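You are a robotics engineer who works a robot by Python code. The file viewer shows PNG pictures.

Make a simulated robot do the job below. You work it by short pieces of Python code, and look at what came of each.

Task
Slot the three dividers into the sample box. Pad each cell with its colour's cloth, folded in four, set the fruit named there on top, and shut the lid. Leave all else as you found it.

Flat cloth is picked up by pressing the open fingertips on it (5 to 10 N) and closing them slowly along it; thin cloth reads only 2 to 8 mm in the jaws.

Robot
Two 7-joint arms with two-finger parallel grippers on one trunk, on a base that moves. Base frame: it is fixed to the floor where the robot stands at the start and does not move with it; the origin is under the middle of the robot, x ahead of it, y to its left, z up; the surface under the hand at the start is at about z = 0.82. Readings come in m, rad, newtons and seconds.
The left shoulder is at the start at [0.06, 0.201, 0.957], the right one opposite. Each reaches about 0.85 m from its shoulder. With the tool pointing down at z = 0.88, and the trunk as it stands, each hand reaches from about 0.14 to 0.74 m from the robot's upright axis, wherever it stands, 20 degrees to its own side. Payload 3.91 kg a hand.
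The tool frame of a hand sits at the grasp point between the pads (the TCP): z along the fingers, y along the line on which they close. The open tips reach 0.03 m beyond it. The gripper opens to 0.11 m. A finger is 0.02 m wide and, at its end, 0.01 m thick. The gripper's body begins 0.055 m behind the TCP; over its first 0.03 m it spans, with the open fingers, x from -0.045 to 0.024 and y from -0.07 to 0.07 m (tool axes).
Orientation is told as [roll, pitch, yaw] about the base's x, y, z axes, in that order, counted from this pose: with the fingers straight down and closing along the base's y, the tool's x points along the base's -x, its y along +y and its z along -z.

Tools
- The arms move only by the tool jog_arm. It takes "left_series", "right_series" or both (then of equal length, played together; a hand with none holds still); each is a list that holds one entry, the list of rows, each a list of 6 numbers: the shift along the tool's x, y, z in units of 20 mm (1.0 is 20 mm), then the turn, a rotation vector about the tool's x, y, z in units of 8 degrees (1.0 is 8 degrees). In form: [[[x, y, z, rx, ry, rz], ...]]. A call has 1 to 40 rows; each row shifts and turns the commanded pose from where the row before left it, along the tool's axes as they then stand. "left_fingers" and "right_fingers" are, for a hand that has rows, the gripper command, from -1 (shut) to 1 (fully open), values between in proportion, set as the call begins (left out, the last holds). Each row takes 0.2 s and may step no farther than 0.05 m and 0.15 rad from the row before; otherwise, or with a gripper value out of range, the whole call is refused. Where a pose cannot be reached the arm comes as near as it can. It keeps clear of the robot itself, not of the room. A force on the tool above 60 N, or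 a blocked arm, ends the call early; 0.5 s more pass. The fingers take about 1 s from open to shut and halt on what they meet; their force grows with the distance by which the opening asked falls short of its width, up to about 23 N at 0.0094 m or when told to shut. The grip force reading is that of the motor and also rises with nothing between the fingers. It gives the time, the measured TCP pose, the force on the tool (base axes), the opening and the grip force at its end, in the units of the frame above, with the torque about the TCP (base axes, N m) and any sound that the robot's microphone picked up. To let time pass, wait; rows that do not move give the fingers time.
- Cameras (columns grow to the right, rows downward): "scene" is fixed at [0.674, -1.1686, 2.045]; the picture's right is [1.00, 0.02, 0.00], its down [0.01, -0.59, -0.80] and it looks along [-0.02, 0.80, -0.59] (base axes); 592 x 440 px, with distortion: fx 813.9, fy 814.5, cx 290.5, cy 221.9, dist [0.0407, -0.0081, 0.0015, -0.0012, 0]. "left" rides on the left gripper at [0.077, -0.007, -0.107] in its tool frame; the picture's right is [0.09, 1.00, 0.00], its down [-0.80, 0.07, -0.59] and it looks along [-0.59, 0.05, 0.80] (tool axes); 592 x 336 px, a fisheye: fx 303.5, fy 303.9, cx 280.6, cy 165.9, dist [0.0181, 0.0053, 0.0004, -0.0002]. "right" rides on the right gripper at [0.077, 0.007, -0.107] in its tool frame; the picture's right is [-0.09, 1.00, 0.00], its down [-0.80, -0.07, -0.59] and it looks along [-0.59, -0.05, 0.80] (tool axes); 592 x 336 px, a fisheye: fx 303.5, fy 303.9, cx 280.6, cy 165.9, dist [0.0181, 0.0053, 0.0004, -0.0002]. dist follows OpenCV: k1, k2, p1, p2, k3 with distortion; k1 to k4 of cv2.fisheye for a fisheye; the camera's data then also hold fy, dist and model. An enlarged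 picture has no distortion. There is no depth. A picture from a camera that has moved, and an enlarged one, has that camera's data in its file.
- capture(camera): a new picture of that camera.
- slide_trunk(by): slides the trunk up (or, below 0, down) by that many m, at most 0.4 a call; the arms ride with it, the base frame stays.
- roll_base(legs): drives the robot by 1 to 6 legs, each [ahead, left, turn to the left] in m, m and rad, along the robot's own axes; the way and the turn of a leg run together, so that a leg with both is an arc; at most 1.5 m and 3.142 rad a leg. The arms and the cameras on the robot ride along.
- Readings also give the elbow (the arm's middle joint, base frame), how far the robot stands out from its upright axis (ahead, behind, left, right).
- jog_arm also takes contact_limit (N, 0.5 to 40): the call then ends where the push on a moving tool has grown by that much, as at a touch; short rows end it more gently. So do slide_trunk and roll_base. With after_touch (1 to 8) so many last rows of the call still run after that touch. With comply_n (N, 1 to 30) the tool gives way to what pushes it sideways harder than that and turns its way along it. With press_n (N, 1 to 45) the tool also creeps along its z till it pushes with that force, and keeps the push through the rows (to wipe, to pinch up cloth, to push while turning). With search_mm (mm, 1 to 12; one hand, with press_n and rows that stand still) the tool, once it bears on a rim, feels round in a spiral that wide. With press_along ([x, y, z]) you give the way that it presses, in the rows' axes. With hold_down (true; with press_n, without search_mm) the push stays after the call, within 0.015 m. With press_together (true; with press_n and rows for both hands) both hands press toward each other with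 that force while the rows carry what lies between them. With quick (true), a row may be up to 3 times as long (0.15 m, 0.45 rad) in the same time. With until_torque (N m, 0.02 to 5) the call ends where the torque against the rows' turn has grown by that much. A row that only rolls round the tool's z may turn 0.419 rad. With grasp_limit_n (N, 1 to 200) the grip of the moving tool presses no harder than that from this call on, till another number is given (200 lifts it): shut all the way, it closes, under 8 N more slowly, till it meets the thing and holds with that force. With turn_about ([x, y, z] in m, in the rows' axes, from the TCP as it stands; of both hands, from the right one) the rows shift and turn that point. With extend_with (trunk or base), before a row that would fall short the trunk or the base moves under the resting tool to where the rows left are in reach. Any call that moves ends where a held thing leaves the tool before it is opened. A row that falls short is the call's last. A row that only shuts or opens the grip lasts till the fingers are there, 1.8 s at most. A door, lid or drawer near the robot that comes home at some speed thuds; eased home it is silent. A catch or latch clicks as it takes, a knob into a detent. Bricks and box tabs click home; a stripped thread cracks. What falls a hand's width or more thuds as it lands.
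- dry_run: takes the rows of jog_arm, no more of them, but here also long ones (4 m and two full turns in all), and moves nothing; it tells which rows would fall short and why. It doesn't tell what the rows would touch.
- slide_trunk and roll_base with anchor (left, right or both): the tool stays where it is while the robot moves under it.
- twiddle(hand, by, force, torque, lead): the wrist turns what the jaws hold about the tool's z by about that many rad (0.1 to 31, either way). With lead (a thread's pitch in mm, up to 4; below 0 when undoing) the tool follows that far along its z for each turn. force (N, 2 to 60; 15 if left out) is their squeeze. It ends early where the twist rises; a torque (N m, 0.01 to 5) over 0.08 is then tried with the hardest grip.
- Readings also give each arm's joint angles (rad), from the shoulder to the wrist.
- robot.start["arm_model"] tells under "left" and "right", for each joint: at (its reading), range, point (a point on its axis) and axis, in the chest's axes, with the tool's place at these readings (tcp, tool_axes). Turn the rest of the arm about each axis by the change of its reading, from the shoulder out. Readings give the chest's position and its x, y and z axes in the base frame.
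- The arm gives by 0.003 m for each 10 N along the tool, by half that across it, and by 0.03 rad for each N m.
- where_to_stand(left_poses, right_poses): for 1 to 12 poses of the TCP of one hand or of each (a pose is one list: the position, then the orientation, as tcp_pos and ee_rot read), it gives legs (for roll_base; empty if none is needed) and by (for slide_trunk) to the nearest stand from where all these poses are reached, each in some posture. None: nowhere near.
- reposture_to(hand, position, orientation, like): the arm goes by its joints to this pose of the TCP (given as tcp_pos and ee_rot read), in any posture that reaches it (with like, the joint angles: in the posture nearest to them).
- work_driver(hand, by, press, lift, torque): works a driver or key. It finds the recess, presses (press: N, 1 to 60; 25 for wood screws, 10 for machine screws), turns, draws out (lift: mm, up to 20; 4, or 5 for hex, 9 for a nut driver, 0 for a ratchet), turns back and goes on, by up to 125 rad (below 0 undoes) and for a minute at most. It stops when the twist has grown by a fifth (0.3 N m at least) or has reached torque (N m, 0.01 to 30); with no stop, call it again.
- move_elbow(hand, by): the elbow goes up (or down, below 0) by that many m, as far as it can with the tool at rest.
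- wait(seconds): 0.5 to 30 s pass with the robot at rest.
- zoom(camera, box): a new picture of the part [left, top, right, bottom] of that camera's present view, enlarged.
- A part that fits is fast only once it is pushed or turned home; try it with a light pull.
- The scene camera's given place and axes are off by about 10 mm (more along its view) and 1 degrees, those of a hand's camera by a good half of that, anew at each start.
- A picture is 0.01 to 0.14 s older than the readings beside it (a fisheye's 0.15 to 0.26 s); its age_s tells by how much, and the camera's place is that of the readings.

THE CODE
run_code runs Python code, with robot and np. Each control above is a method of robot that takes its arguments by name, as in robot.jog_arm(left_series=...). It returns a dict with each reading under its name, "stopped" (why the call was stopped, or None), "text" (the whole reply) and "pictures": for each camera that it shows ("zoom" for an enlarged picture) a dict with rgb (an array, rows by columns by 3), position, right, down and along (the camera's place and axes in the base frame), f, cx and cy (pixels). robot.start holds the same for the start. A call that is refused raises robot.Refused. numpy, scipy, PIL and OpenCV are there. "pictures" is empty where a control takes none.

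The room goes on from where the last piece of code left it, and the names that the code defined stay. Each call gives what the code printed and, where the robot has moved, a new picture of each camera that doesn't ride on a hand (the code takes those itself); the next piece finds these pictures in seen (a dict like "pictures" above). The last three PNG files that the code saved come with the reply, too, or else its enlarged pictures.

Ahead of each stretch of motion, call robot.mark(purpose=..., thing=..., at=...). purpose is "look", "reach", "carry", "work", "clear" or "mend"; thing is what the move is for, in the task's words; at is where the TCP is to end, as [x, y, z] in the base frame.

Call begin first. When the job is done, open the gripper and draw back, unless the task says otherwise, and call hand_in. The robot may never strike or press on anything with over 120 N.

Request:
begin()

```text
The code runs in /workdir/runs/start0.
time_s: 0.0
left_tcp_pos: [0.4094, 0.1776, 1.1645]
left_ee_rot: [0.0, 0.002, 0.002]
left_force: [0.0, 0.0, 0.0]
left_moment: [0.0, 0.0, 0.0]
left_opening: 0.11
left_gripper_force: 0.2
left_joint angles: [-0.368, 0.23, 0.098, 1.178, -0.351, 1.88, 0.384]
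left_elbow: [0.132, 0.288, 1.276]
right_tcp_pos: [0.4126, -0.1686, 1.2039]
right_ee_rot: [0.0, 0.0, -0.002]
right_force: [0.0, 0.0, 0.0]
right_moment: [0.0, 0.0, 0.0]
right_opening: 0.11
right_gripper_force: 0.1
right_joint angles: [-0.494, 0.295, -0.009, 0.981, -0.34, 2.011, 0.363]
right_elbow: [0.147, -0.269, 1.277]
trunk travel left (down, up): [-0.401, 0.189]
robot x, y, heading: [-0.001, 0.0017, 0.005]
stands out: [0.46, 0.29, 0.36, 0.34]
chest position: [0.0014, 0.0001, 0.9567]
chest axes: [[1.0, 0.0, -0.0015], [0.0, 1.0, -0.0001], [0.0015, 0.0001, 1.0]]
at 0 s; pictures: scene
```

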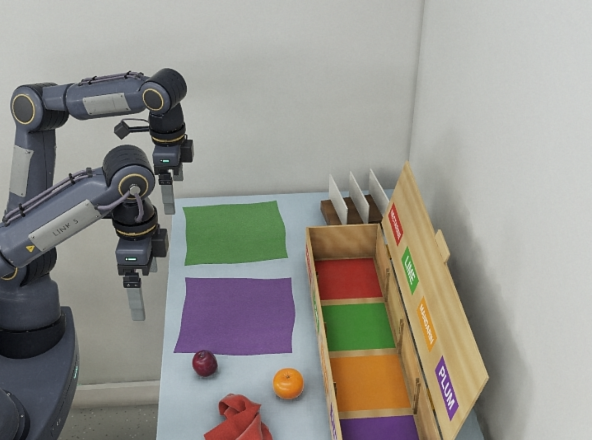

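```python
import numpy as np, cv2
from PIL import Image
print(robot.start.keys())
print(robot.start['arm_model'])
P={}
for c in ['scene','left','right']:
    r=robot.capture(camera=c)
    p=r['pictures'][c]
    P[c]=p
    print(c,{k:v for k,v in p.items() if k!='rgb'})
    Image.fromarray(p['rgb']).resize((p['rgb'].shape[1]*2,p['rgb'].shape[0]*2),Image.LANCZOS).save(f'{c}.png')
```

```text
dict_keys(['stopped', 'text', 'time_s', 'left_tcp_pos', 'left_ee_rot', 'left_force', 'left_moment', 'left_opening', 'left_gripper_force', 'left_joint angles', 'left_elbow', 'right_tcp_pos', 'right_ee_rot', 'right_force', 'right_moment', 'right_opening', 'right_gripper_force', 'right_joint angles', 'right_elbow', 'trunk travel left (down, up)', 'robot x, y, heading', 'stands out', 'chest position', 'chest axes', 'pictures', 'arm_model'])
{'left': {'at': [-0.36861, 0.22986, 0.09721, 1.17757, -0.35133, 1.88007, 0.38362], 'range': [[-2.25147, 2.25147], [-1.46608, 2.05949], [-2.56563, 2.56563], [0.03491, 2.6529], [-2.86234, 2.86234], [-2.00713, 2.00713], [-3.00197, 3.00197]], 'point': [[0.0588, 0.1462, -0.1509], [0.0586, 0.2014, 0.0003], [0.08, 0.2274, 0.096], [0.1299, 0.2881, 0.3191], [0.2181, 0.2527, 0.3496], [0.4056, 0.1774, 0.4143], [0.4057, 0.1774, 0.3443]], 'axis': [[-0.0014, 0.3429, 0.9394], [0.3607, 0.8763, -0.3193], [-0.2111, -0.2567, -0.9432], [0.4472, 0.8326, -0.3267], [-0.8837, 0.355, -0.305], [0.3724, 0.9281, 0.0011], [-0.0011, -0.0007, 1.0]], 'slides': [False, False, False, False, False, False, False], 'tcp': [0.4059, 0.1775, 0.2093], 'tool_axes': [[-1.0, -0.002, -0.0011], [-0.002, 1.0, 0.0007], [0.0011, 0.0007, -1.0]]}, 'right': {'at': [-0.49323, 0.29496, -0.00803, 0.9807, -0.33982, 2.0101, 0.3639], 'range': [[-2.25147, 2.25147], [-1.46608, 2.05949], [-2.56563, 2.56563], [0.03491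, 2.6529], [-2.86234, 2.86234], [-2.00713, 2.00713], [-3.00197, 3.00197]], 'point': [[0.0588, -0.1463, -0.1509], [0.0586, -0.2015, 0.0003], [0.0844, -0.2216, 0.0963], [0.1446, -0.2687, 0.3202], [0.229, -0.2367, 0.3629], [0.4083, -0.1688, 0.4536], [0.4085, -0.1688, 0.3836]], 'axis': [[0.0014, 0.343, -0.9394], [-0.4739, 0.8274, 0.3014], [0.2546, -0.1989, 0.9464], [-0.467, 0.8316, 0.3004], [0.8453, 0.3202, 0.4278], [-0.3538, 0.9353, -0.0009], [0.0028, 0.0001, -1.0]], 'slides': [False, False, False, False, False, False, False], 'tcp': [0.4089, -0.1688, 0.2486], 'tool_axes': [[-1.0, 0.0023, -0.0028], [0.0023, 1.0, 0.0001], [0.0028, 0.0001, -1.0]]}}
scene {'position': array([ 0.674 , -1.1686,  2.045 ]), 'right': array([0.9998, 0.0216, 0.    ]), 'down': array([ 0.0128, -0.5939, -0.8044]), 'along': array([-0.0174,  0.8042, -0.594 ]), 'f': 813.9, 'cx': 290.5, 'cy': 221.9, 'fy': 814.5, 'dist': array([ 0.0407, -0.0081,  0.0015, -0.0012,  0.    ]), 'model': 'radial', 'age_s': 0.075}
left {'position': array([0.3319, 0.1712, 1.2715]), 'right': array([-8.980e-02,  9.959e-01,  2.000e-04]), 'down': array([0.8014, 0.0722, 0.5937]), 'along': array([ 0.5913,  0.0535, -0.8047]), 'f': 303.5, 'cx': 280.6, 'cy': 165.9, 'fy': 303.9, 'dist': array([ 0.0181,  0.0053,  0.0004, -0.0002]), 'model': 'fisheye', 'age_s': 0.21}
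right {'position': array([ 0.3345, -0.1618,  1.3106]), 'right': array([ 9.050e-02,  9.959e-01, -5.000e-04]), 'down': array([ 0.8004, -0.0724,  0.5953]), 'along': array([ 0.5927, -0.0542, -0.8036]), 'f': 303.5, 'cx': 280.6, 'cy': 165.9, 'fy': 303.9, 'dist': array([ 0.0181,  0.0053,  0.0004, -0.0002]), 'model': 'fisheye', 'age_s': 0.2}
at 0 s; pictures: scene.png, left.png, right.png
```

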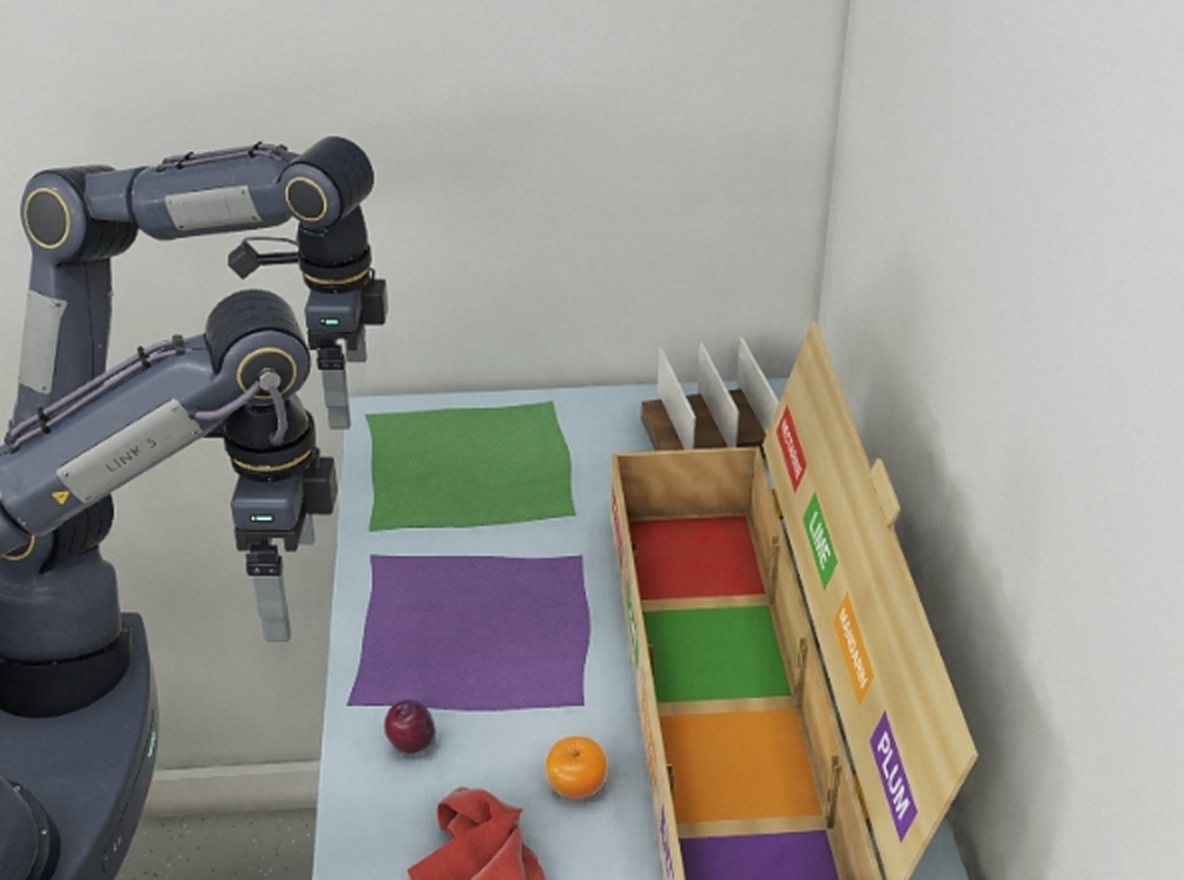

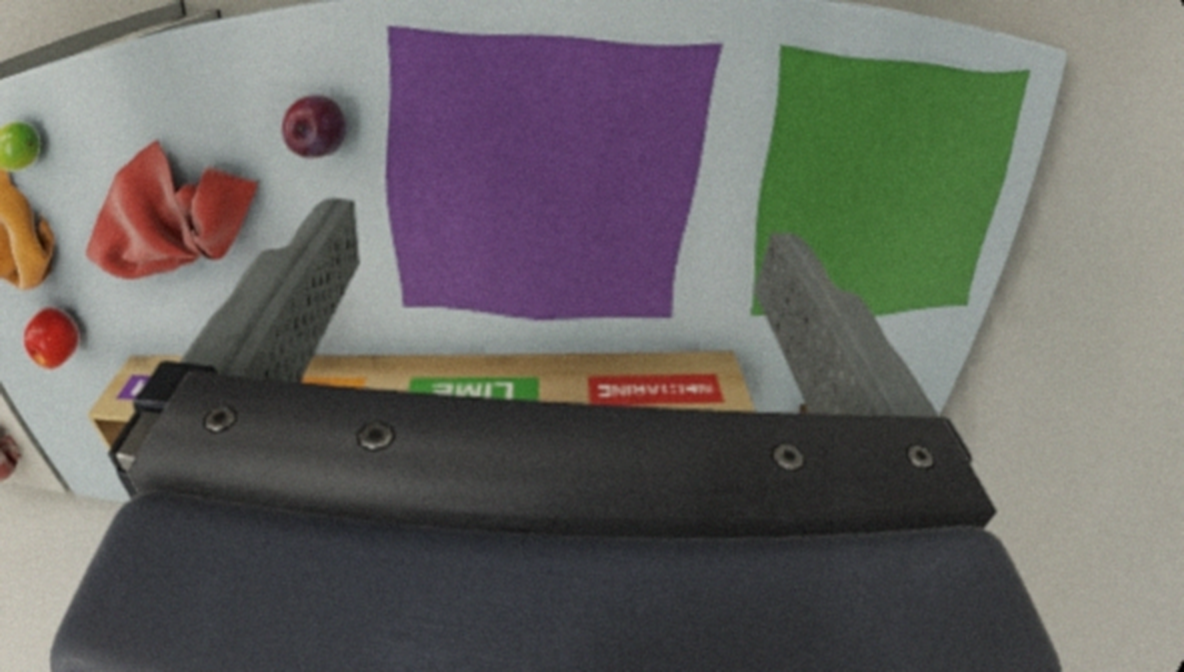

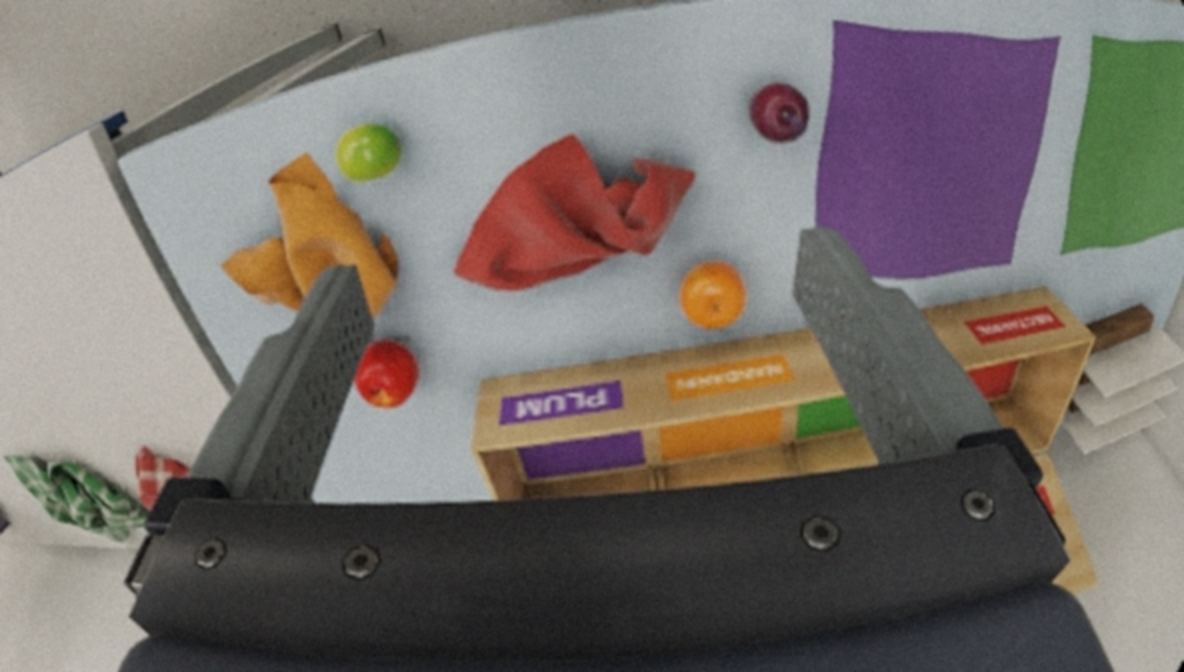

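```python
def save(p,name,s=1):
    im=Image.fromarray(p['rgb'])
    if s!=1: im=im.resize((int(im.width*s),int(im.height*s)),Image.LANCZOS)
    im.save(name)
def zoom(cam,box,name=None,s=1):
    r=robot.zoom(camera=cam,box=box); p=r['pictures']['zoom']
    if name: save(p,name,s)
    return p
Z1=zoom('scene',[300,150,420,270],'z1.png')
Z2=zoom('scene',[300,250,480,440],'z2.png')
Z3=zoom('scene',[160,330,320,440],'z3.png')
for z in (Z1,Z2,Z3): print(z['rgb'].shape,{k:v for k,v in z.items() if k!='rgb'})
```

```text
(444, 592, 3) {'position': array([ 0.674 , -1.1686,  2.045 ]), 'right': array([0.9998, 0.0216, 0.    ]), 'down': array([ 0.0128, -0.5939, -0.8044]), 'along': array([-0.0174,  0.8042, -0.594 ]), 'f': 3014.1, 'cx': 38.6, 'cy': 265.9, 'age_s': 0.075}
(444, 592, 3) {'position': array([ 0.674 , -1.1686,  2.045 ]), 'right': array([0.9998, 0.0216, 0.    ]), 'down': array([ 0.0128, -0.5939, -0.8044]), 'along': array([-0.0174,  0.8042, -0.594 ]), 'f': 1911.1, 'cx': 62.5, 'cy': -65.7, 'age_s': 0.075}
(444, 592, 3) {'position': array([ 0.674 , -1.1686,  2.045 ]), 'right': array([0.9998, 0.0216, 0.    ]), 'down': array([ 0.0128, -0.5939, -0.8044]), 'along': array([-0.0174,  0.8042, -0.594 ]), 'f': 3019.2, 'cx': 482.4, 'cy': -380.5, 'age_s': 0.075}
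at 0 s; pictures: z1.png, z2.png, z3.png
```

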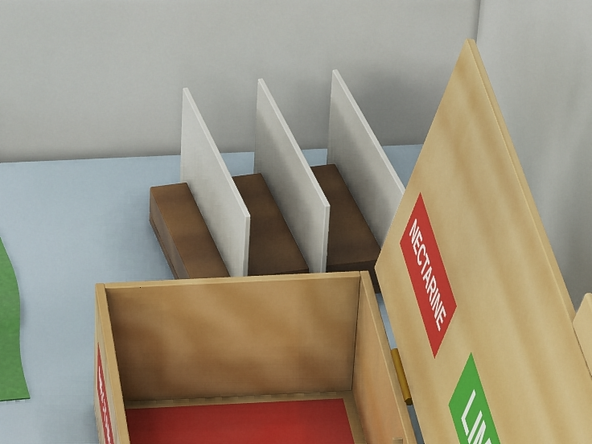

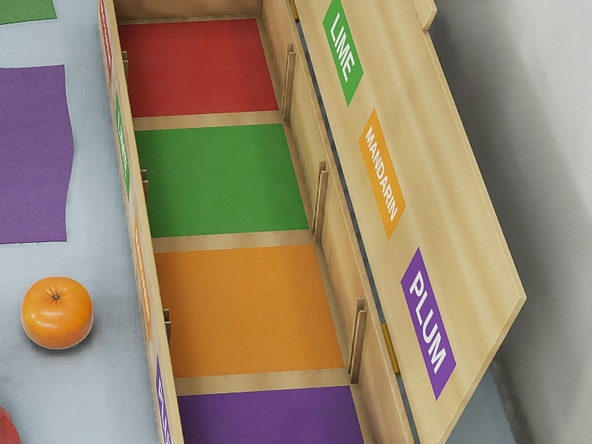

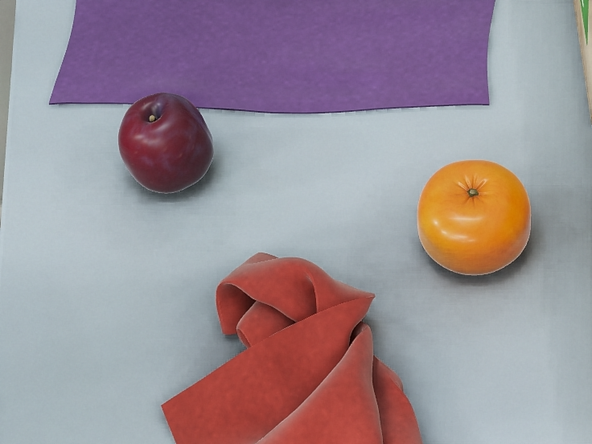

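```python
def Kof(p): return np.array([[p['f'],0,p['cx']],[0,p.get('fy',p['f']),p['cy']],[0,0,1.]])
def Rof(p): return np.array([p['right'],p['down'],p['along']]) # world->cam
def ray(p,uv):
    uv=np.array(uv,float).reshape(-1,1,2)
    m=p.get('model')
    if m=='fisheye': n=cv2.fisheye.undistortPoints(uv,Kof(p),np.array(p['dist'],float))
    elif m=='radial': n=cv2.undistortPoints(uv,Kof(p),np.array(p['dist'],float))
    else: n=cv2.undistortPoints(uv,Kof(p),None)
    n=n.reshape(-1,2); d=np.c_[n,np.ones(len(n))]@Rof(p)
    return d/np.linalg.norm(d,axis=1,keepdims=True)
def onz(p,uv,z=0.82):
    d=ray(p,uv); o=np.array(p['position']); t=(z-o[2])/d[:,2]
    r=o+d*t[:,None]
    return r[0] if len(r)==1 else r
def proj(p,X):
    X=np.array(X,float).reshape(-1,3); c=(X-p['position'])@Rof(p).T
    m=p.get('model'); K=Kof(p)
    if m=='fisheye':
        r=np.hypot(c[:,0],c[:,1]); th=np.arctan2(r,c[:,2]); k=p['dist']
        td=th*(1+k[0]*th**2+k[1]*th**4+k[2]*th**6+k[3]*th**8)
        x=c[:,0]/np.maximum(r,1e-9)*td; y=c[:,1]/np.maximum(r,1e-9)*td
    else:
        x=c[:,0]/c[:,2]; y=c[:,1]/c[:,2]
        if m=='radial':
            k1,k2,p1,p2,k3=p['dist']; r2=x*x+y*y; f=1+k1*r2+k2*r2**2+k3*r2**3
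            x,y=x*f+2*p1*x*y+p2*(r2+2*x*x), y*f+p1*(r2+2*y*y)+2*p2*x*y
    return np.c_[K[0,0]*x+K[0,2],K[1,1]*y+K[1,2]]
def tri(obs):
    A=np.zeros((3,3));b=np.zeros(3);L=[]
    for p,uv in obs:
        d=ray(p,uv)[0];o=np.array(p['position']);M=np.eye(3)-np.outer(d,d);A+=M;b+=M@o;L.append((M,o))
    X=np.linalg.solve(A,b)
    return X,[round(float(np.linalg.norm(M@(X-o))),4) for M,o in L]
def ortho(p,xr,yr,z=0.82,res=0.001,grid=0.05,name=None):
    # picture: up = +x, left = +y (robot's view)
    xs=np.arange(xr[1],xr[0],-res); ys=np.arange(yr[1],yr[0],-res)
    Y,X=np.meshgrid(ys,xs)
    uv=proj(p,np.c_[X.ravel(),Y.ravel(),np.full(X.size,z)]).astype(np.float32)
    im=cv2.remap(np.ascontiguousarray(p['rgb']),uv[:,0].reshape(X.shape),uv[:,1].reshape(X.shape),cv2.INTER_CUBIC)
    if grid:
        ov=im.copy()
        for x in np.arange(np.ceil(xr[0]/grid)*grid,xr[1],grid):
            r=int(round((xr[1]-x)/res)); cv2.line(ov,(0,r),(im.shape[1],r),(255,255,255),1)
        for y in np.arange(np.ceil(yr[0]/grid)*grid,yr[1],grid):
            c=int(round((yr[1]-y)/res)); cv2.line(ov,(c,0),(c,im.shape[0]),(255,255,255),1)
        im=cv2.addWeighted(im,0.72,ov,0.28,0)
        for x in np.arange(np.ceil(xr[0]/grid)*grid,xr[1],grid):
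            r=int(round((xr[1]-x)/res)); cv2.putText(im,f'{x:.2f}',(2,r-2),0,0.38,(255,255,0),1,cv2.LINE_AA)
        for y in np.arange(np.ceil(yr[0]/grid)*grid,yr[1],grid):
            c=int(round((yr[1]-y)/res)); cv2.putText(im,f'{y:.2f}',(c+2,12),0,0.38,(255,255,0),1,cv2.LINE_AA)
    if name: Image.fromarray(im).save(name)
    return im
ortho(P['scene'],(0.3,1.1),(-0.7,0.75),res=0.0012,name='o1.png')
ortho(P['left'],(0.3,1.1),(-0.7,0.75),res=0.0012,name='o2.png')
ortho(P['right'],(0.3,1.1),(-0.7,0.75),res=0.0012,name='o3.png');
```

```text
at 0 s; pictures: o1.png, o2.png, o3.png
```

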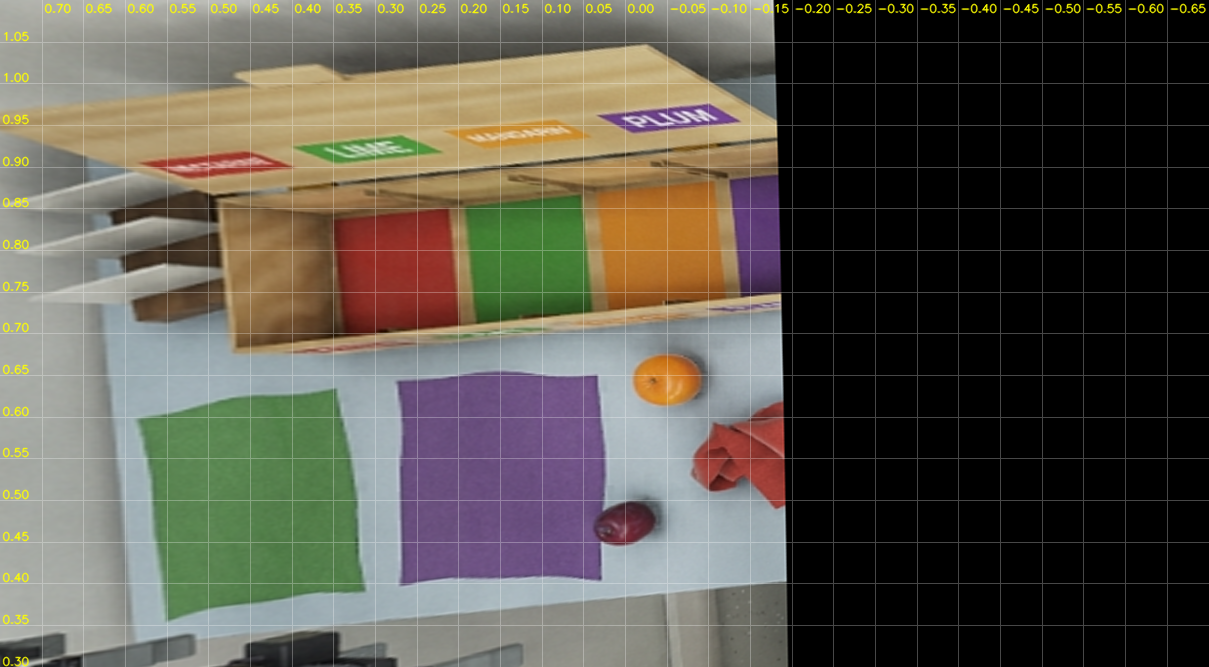

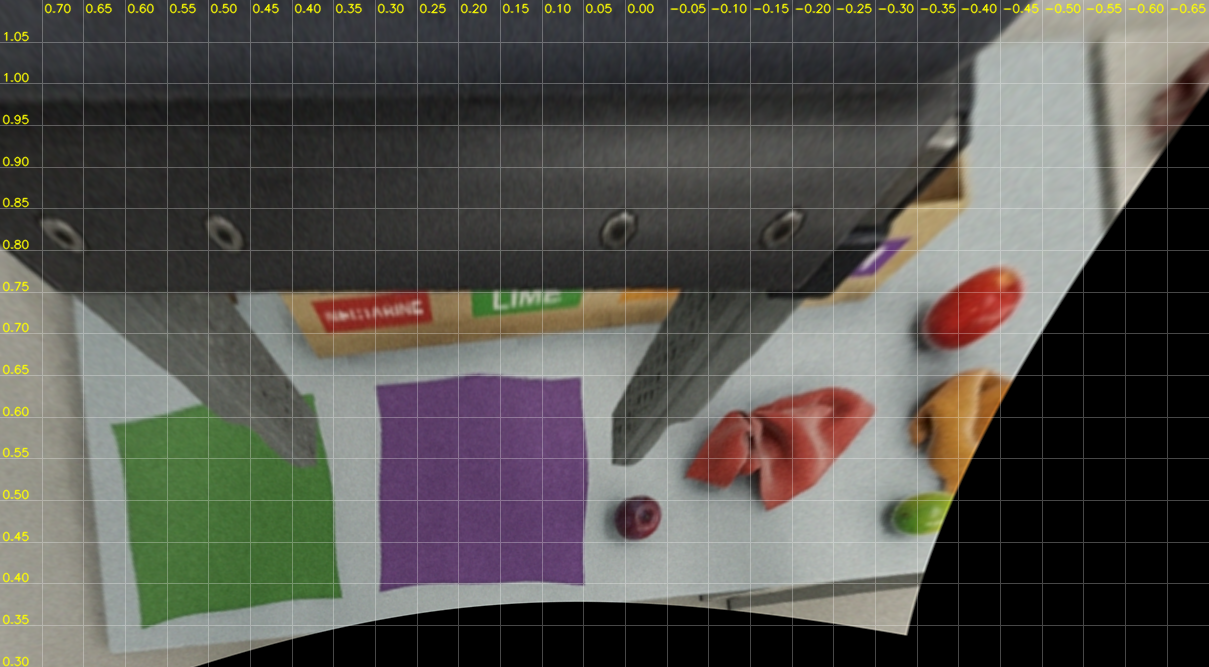

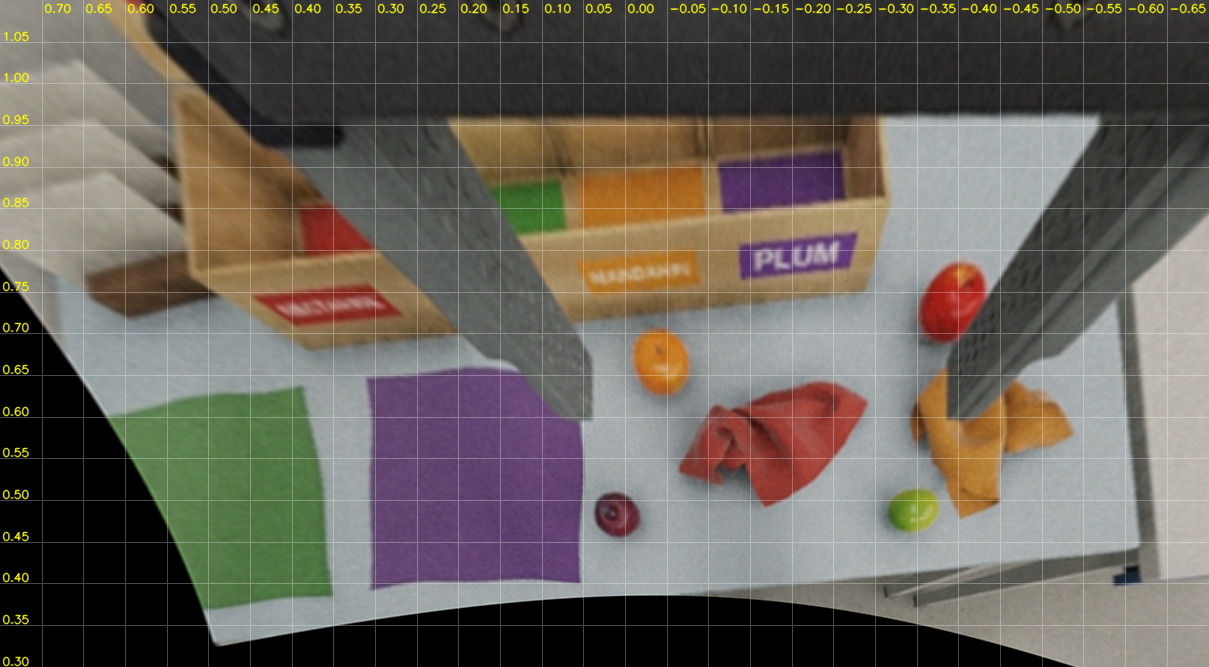

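```python
Z4=zoom('scene',[0,260,240,440],'z1.png',1.5)
Z5=zoom('right',[0,0,260,150],'z2.png',1.5)
Z6=zoom('left',[0,0,260,150],'z3.png',1.5)
for z in (Z4,Z5,Z6): print(z['rgb'].shape,{k:v for k,v in z.items() if k!='rgb'})
for pose in ([0.80,0.05,0.9,0,0,0],[0.86,0.53,0.93,0,0,0],[0.83,-0.2,0.88,0,0,0]):
    print(robot.where_to_stand(left_poses=[pose])['text'])
print(robot.where_to_stand(right_poses=[[0.83,-0.2,0.88,0,0,0]])['text'])
```

```text
(444, 592, 3) {'position': array([ 0.674 , -1.1686,  2.045 ]), 'right': array([0.9998, 0.0216, 0.    ]), 'down': array([ 0.0128, -0.5939, -0.8044]), 'along': array([-0.0174,  0.8042, -0.594 ]), 'f': 2016.3, 'cx': 715.6, 'cy': -93.6, 'age_s': 0.075}
(592, 592, 3) {'position': array([ 0.3345, -0.1618,  1.3106]), 'right': array([ 9.050e-02,  9.959e-01, -5.000e-04]), 'down': array([ 0.8004, -0.0724,  0.5953]), 'along': array([ 0.5927, -0.0542, -0.8036]), 'f': 417.1, 'cx': 620.1, 'cy': 489.9, 'age_s': 0.2}
(592, 592, 3) {'position': array([0.3319, 0.1712, 1.2715]), 'right': array([-8.980e-02,  9.959e-01,  2.000e-04]), 'down': array([0.8014, 0.0722, 0.5937]), 'along': array([ 0.5913,  0.0535, -0.8047]), 'f': 417.1, 'cx': 620.1, 'cy': 489.9, 'age_s': 0.21}
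legs: [[0.3, -0.075, 0.0]]
by: -0.1
legs: [[0.3, 0.225, 0.0], [0.0, 0.0, -0.524]]
by: -0.1
legs: [[0.375, -0.15, 0.0]]
by: -0.1
legs: [[0.3, 0.0, 0.0]]
by: -0.1
at 0 s; pictures: scene, z1.png, z2.png, z3.png
```

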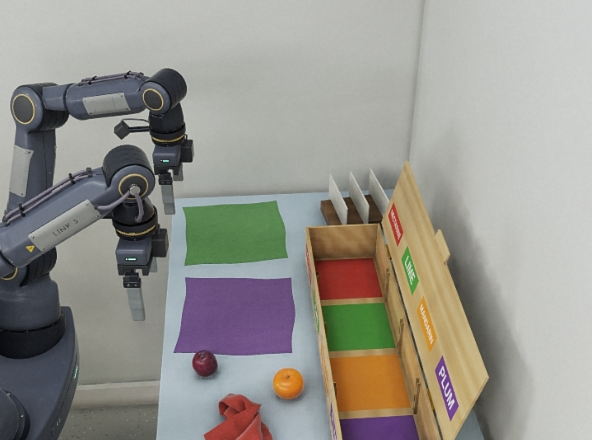

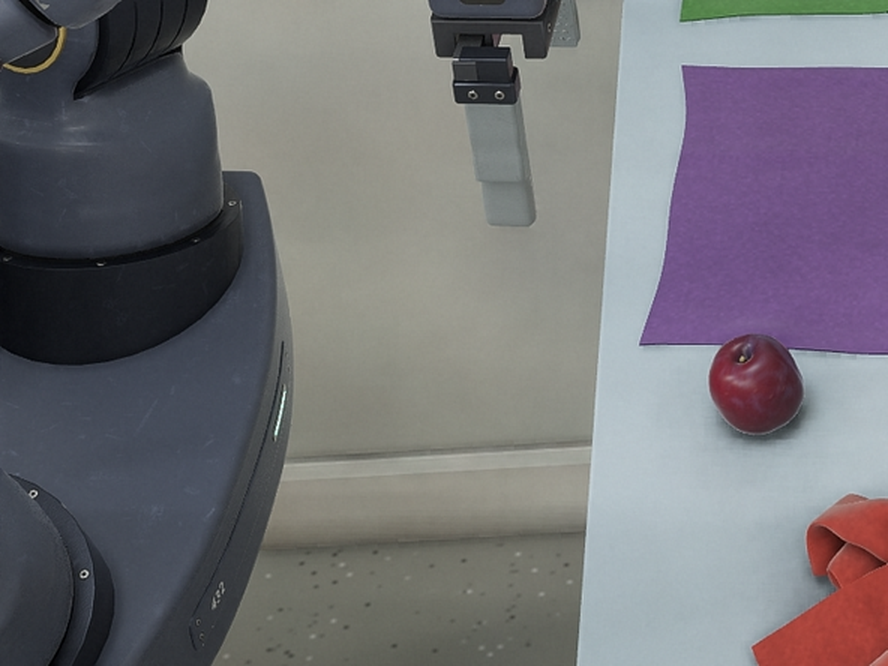

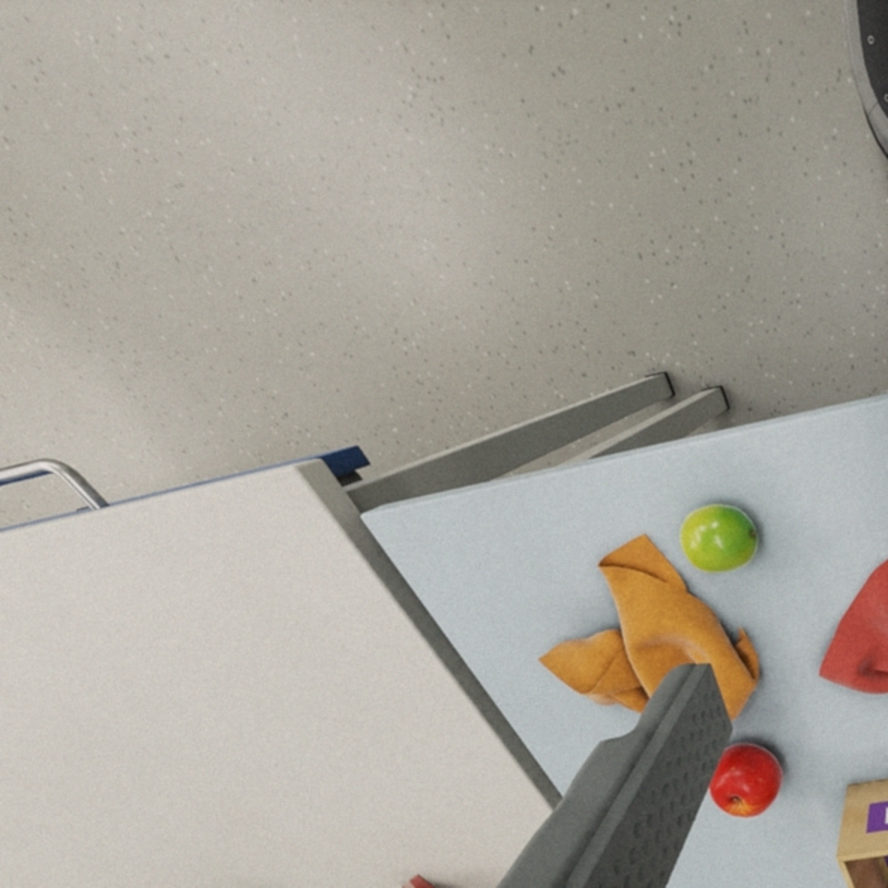

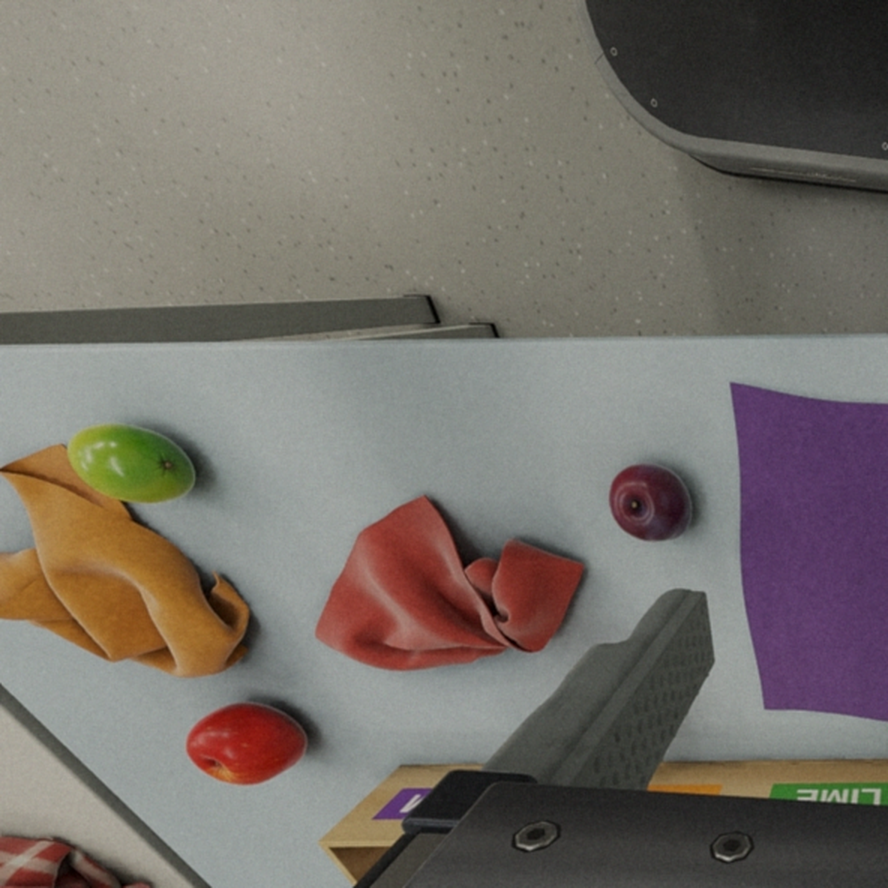

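```python
from scipy.spatial.transform import Rotation as Rot
from scipy.optimize import least_squares
for z in (0.70,0.75,0.78,0.8):
    print('torso',z,onz(Z4,[(292/1.5,380/1.5),(260/1.5,175/1.5),(240/1.5,510/1.5),(272/1.5,350/1.5),(215/1.5,660/1.5)],z).round(3).tolist())
for z in (0.1,0.2,0.3,0.35):
    print('base',z,onz(Z6,[(880/1.5,170/1.5),(700/1.5,150/1.5),(590/1.5,10/1.5)],z).round(3).tolist(), onz(Z5,[(850/1.5,10/1.5),(885/1.5,150/1.5)],z).round(3).tolist())
print('legs',onz(Z5,[(665/1.5,385/1.5),(722/1.5,400/1.5)],0.0))
print('wall floor',onz(Z4,[(280/1.5,546/1.5),(580/1.5,533/1.5)],0.0))
print(robot.start['text'])
print([m for m in dir(robot) if not m.startswith('_')])
```

```text
torso 0.7 [[0.172, 0.11, 0.7], [0.109, 0.293, 0.7], [0.165, 0.007, 0.7], [0.154, 0.135, 0.7], [0.178, -0.1, 0.7]]
torso 0.75 [[0.19, 0.063, 0.75], [0.13, 0.238, 0.75], [0.184, -0.036, 0.75], [0.173, 0.087, 0.75], [0.196, -0.14, 0.75]]
torso 0.78 [[0.202, 0.034, 0.78], [0.142, 0.206, 0.78], [0.195, -0.063, 0.78], [0.185, 0.058, 0.78], [0.207, -0.164, 0.78]]
torso 0.8 [[0.209, 0.015, 0.8], [0.151, 0.184, 0.8], [0.203, -0.08, 0.8], [0.192, 0.038, 0.8], [0.215, -0.18, 0.8]]
base 0.1 [[0.223, 0.091, 0.1], [0.224, -0.156, 0.1], [0.106, -0.277, 0.1]] [[0.054, -0.241, 0.1], [0.19, -0.214, 0.1]]
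base 0.2 [[0.232, 0.098, 0.2], [0.234, -0.129, 0.2], [0.125, -0.239, 0.2]] [[0.077, -0.235, 0.2], [0.202, -0.209, 0.2]]
base 0.3 [[0.241, 0.105, 0.3], [0.243, -0.101, 0.3], [0.144, -0.201, 0.3]] [[0.1, -0.228, 0.3], [0.214, -0.205, 0.3]]
base 0.35 [[0.246, 0.108, 0.35], [0.247, -0.087, 0.35], [0.154, -0.182, 0.35]] [[0.112, -0.225, 0.35], [0.22, -0.203, 0.35]]
legs [[ 0.45766253 -0.66443672  0.        ]
 [ 0.49126924 -0.56685809  0.        ]]
wall floor [[-0.05485295  0.57932213  0.        ]
 [ 0.20406999  0.59955935  0.        ]]
time_s: 0.0
left_tcp_pos: [0.4094, 0.1776, 1.1645]
left_ee_rot: [0.0, 0.002, 0.002]
left_force: [0.0, 0.0, 0.0]
left_moment: [0.0, 0.0, 0.0]
left_opening: 0.11
left_gripper_force: 0.2
left_joint angles: [-0.368, 0.23, 0.098, 1.178, -0.351, 1.88, 0.384]
left_elbow: [0.132, 0.288, 1.276]
right_tcp_pos: [0.4126, -0.1686, 1.2039]
right_ee_rot: [0.0, 0.0, -0.002]
right_force: [0.0, 0.0, 0.0]
right_moment: [0.0, 0.0, 0.0]
right_opening: 0.11
right_gripper_force: 0.1
right_joint angles: [-0.494, 0.295, -0.009, 0.981, -0.34, 2.011, 0.363]
right_elbow: [0.147, -0.269, 1.277]
trunk travel left (down, up): [-0.401, 0.189]
robot x, y, heading: [-0.001, 0.0017, 0.005]
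stands out: [0.46, 0.29, 0.36, 0.34]
chest position: [0.0014, 0.0001, 0.9567]
chest axes: [[1.0, 0.0, -0.0015], [0.0, 1.0, -0.0001], [0.0015, 0.0001, 1.0]]
['Refused', 'start']
at 0 s; pictures: none, as the robot has not moved
```

```python
S0=robot.start
A1=zoom('scene',[140,165,300,285],'z1.png',2)
A2=zoom('scene',[115,255,305,385],'z2.png',2)
A3=zoom('scene',[295,150,435,310],'z3.png',2)
for z in (A1,A2,A3): print(z['rgb'].shape,z['f'],z['cx'],z['cy'])
```

```text
(444, 592, 3) 3014.1 556.4 210.5
(444, 592, 3) 2541.6 546.5 -83.3
(444, 592, 3) 2262.1 88.9 199.5
at 0 s; pictures: z1.png, z2.png, z3.png
```

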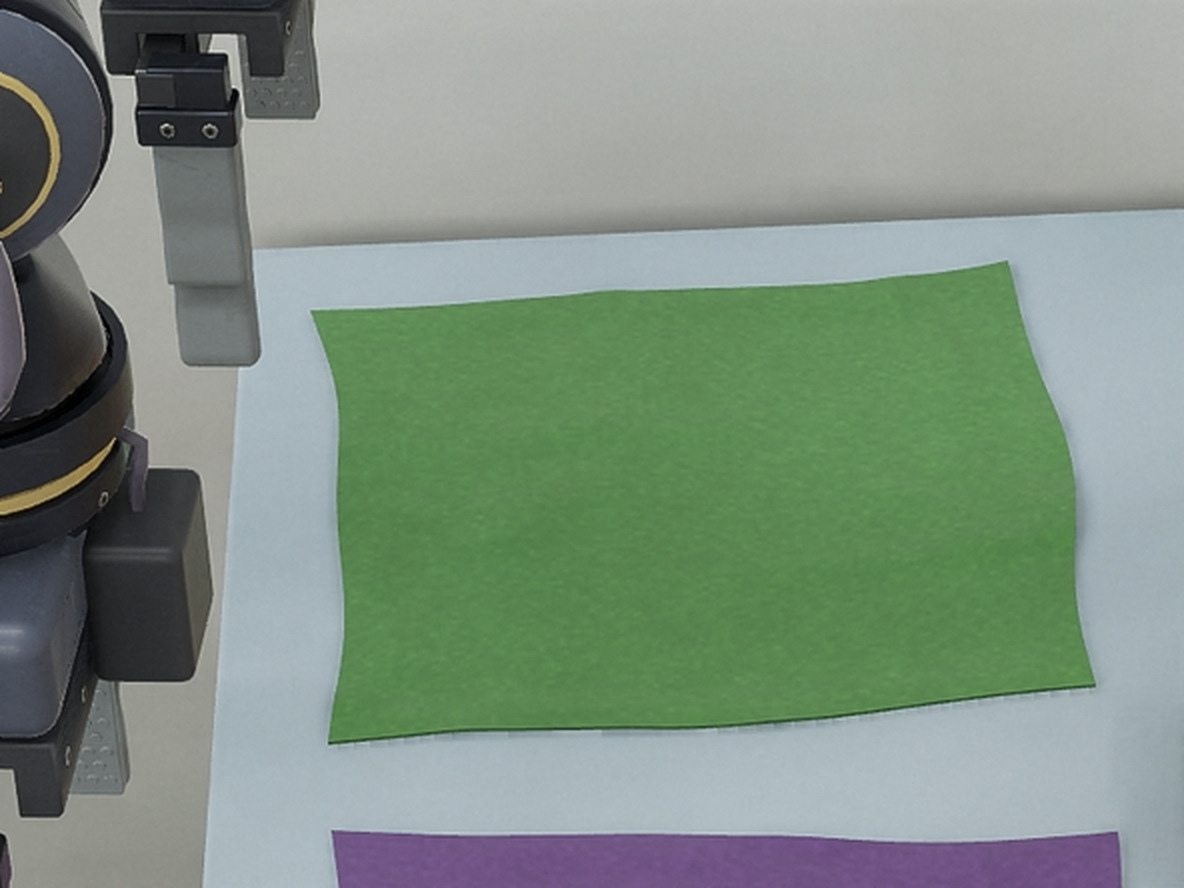

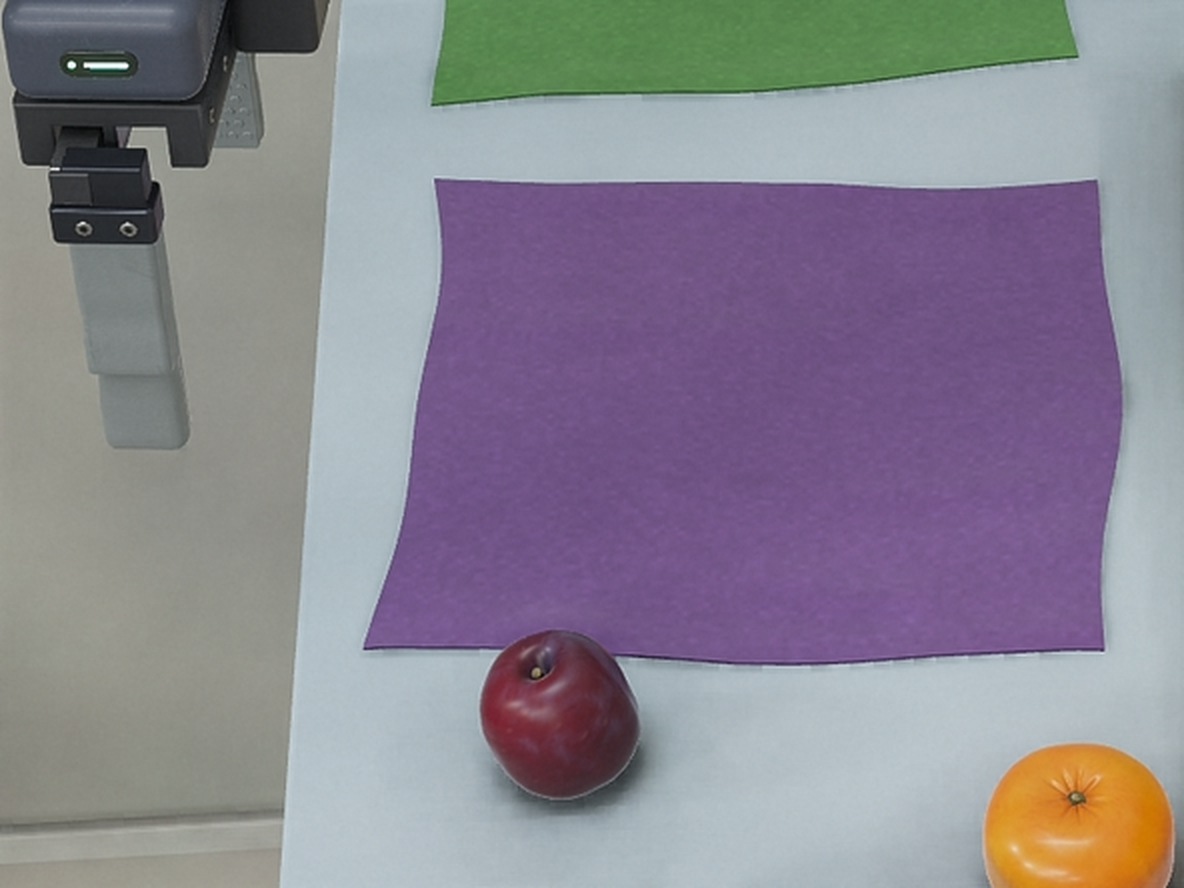

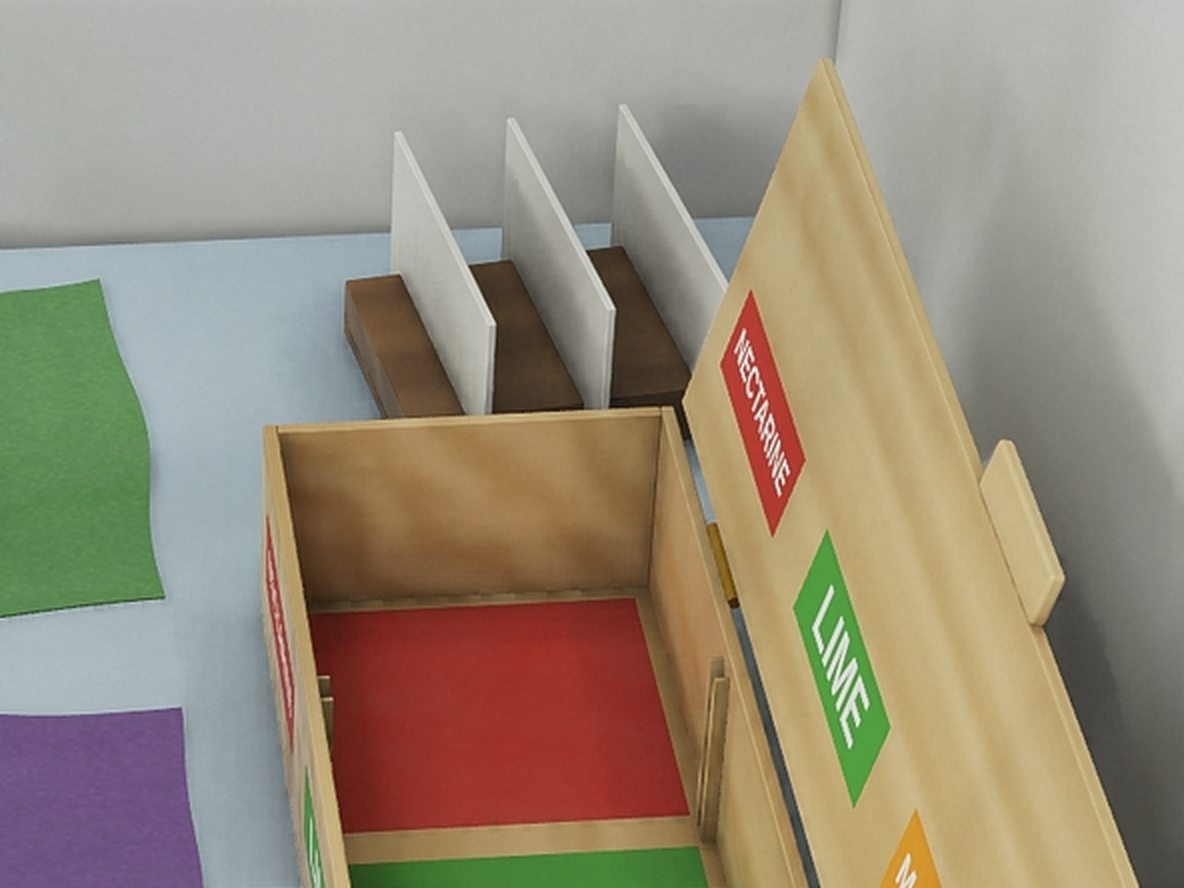

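```python
B1=zoom('left',[135,0,375,215],'z1.png',1.6)
B2=zoom('left',[345,0,545,215],'z2.png',1.6)
B3=zoom('left',[0,50,200,235],'z3.png',1.6)
for z in (B1,B2,B3): print(z['rgb'].shape,z['f'],z['cx'],z['cy'])
```

```text
(592, 592, 3) 634.0 366.0 448.3
(592, 592, 3) 531.1 -115.5 459.9
(592, 592, 3) 537.8 738.1 361.4
at 0 s; pictures: z1.png, z2.png, z3.png
```

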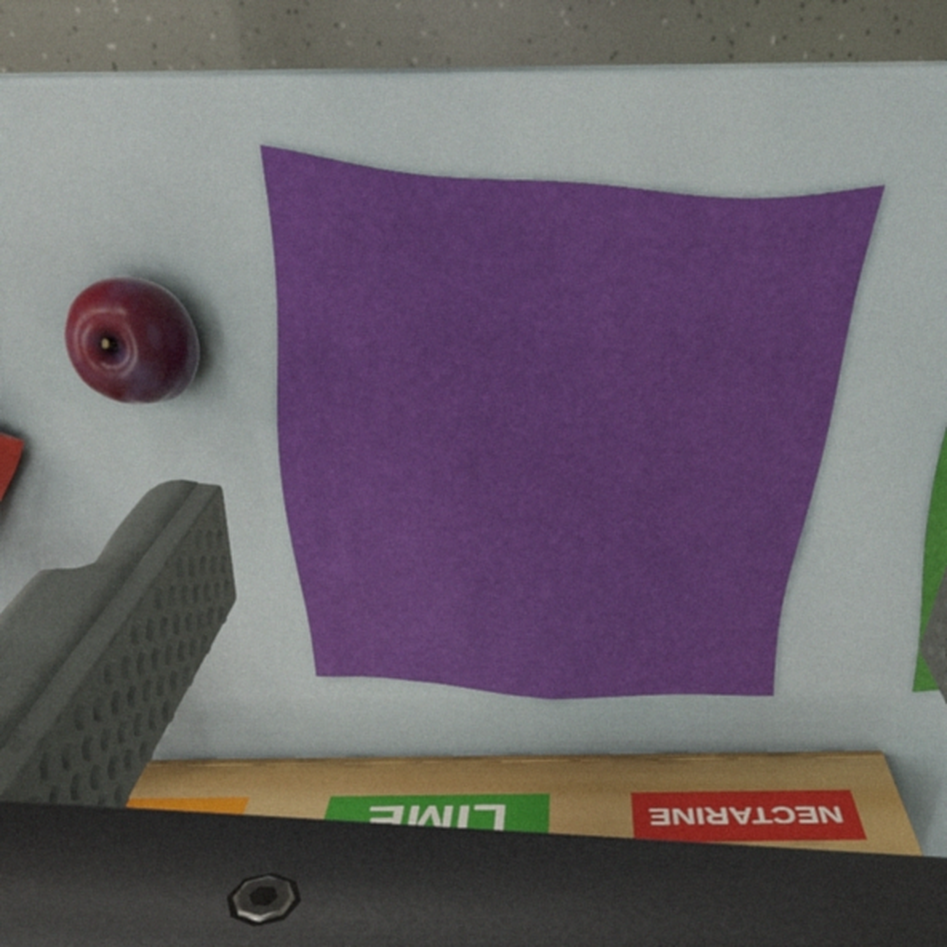

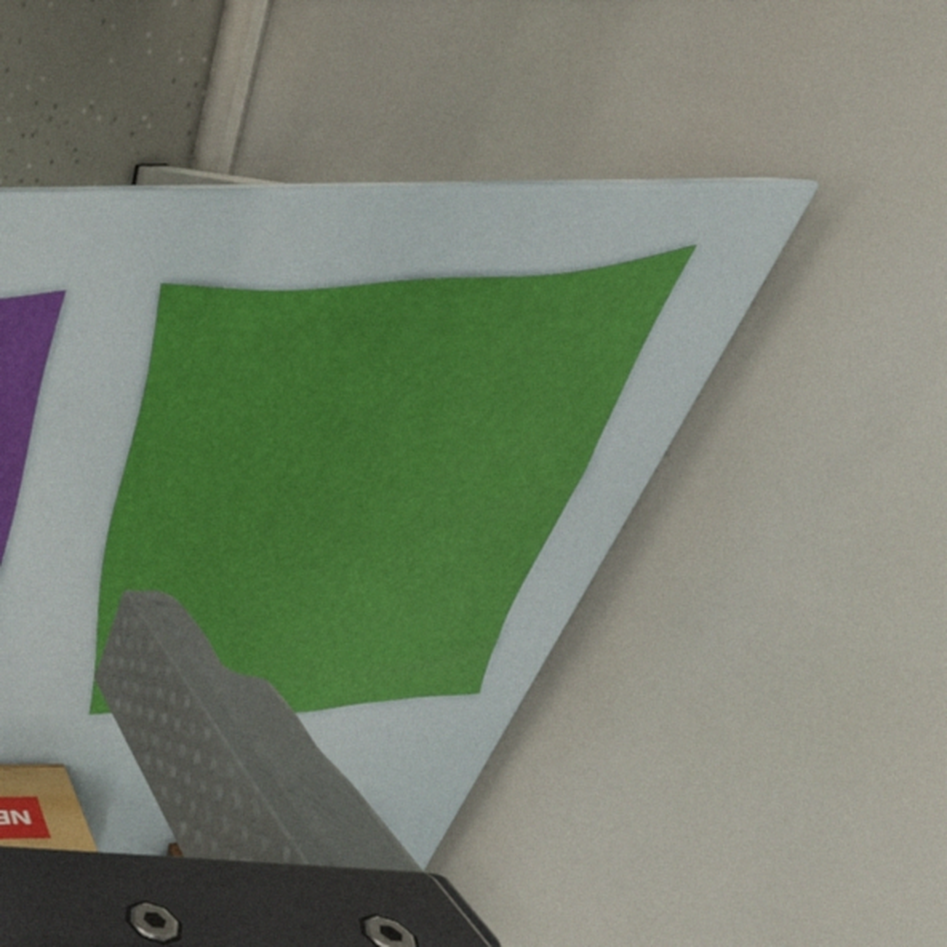

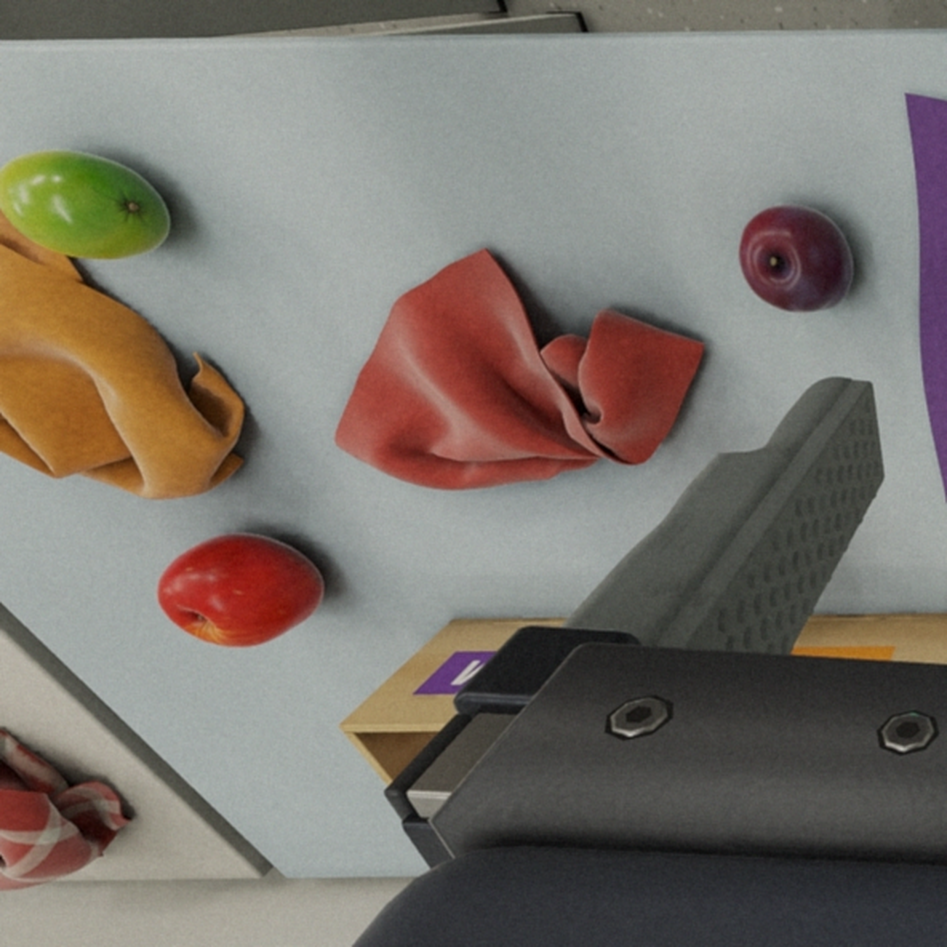

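```python
C1=zoom('right',[365,0,545,150],'z1.png',1.6)
C2=zoom('right',[450,110,592,245],'z2.png',1.6)
C3=zoom('right',[225,100,445,260],'z3.png',1.6)
for z in (C1,C2,C3): print(z['rgb'].shape,z['f'],z['cx'],z['cy'])
```

```text
(592, 592, 3) 565.8 -161.7 547.0
(592, 592, 3) 591.0 -366.7 258.6
(592, 592, 3) 730.9 139.5 255.5
at 0 s; pictures: z1.png, z2.png, z3.png
```

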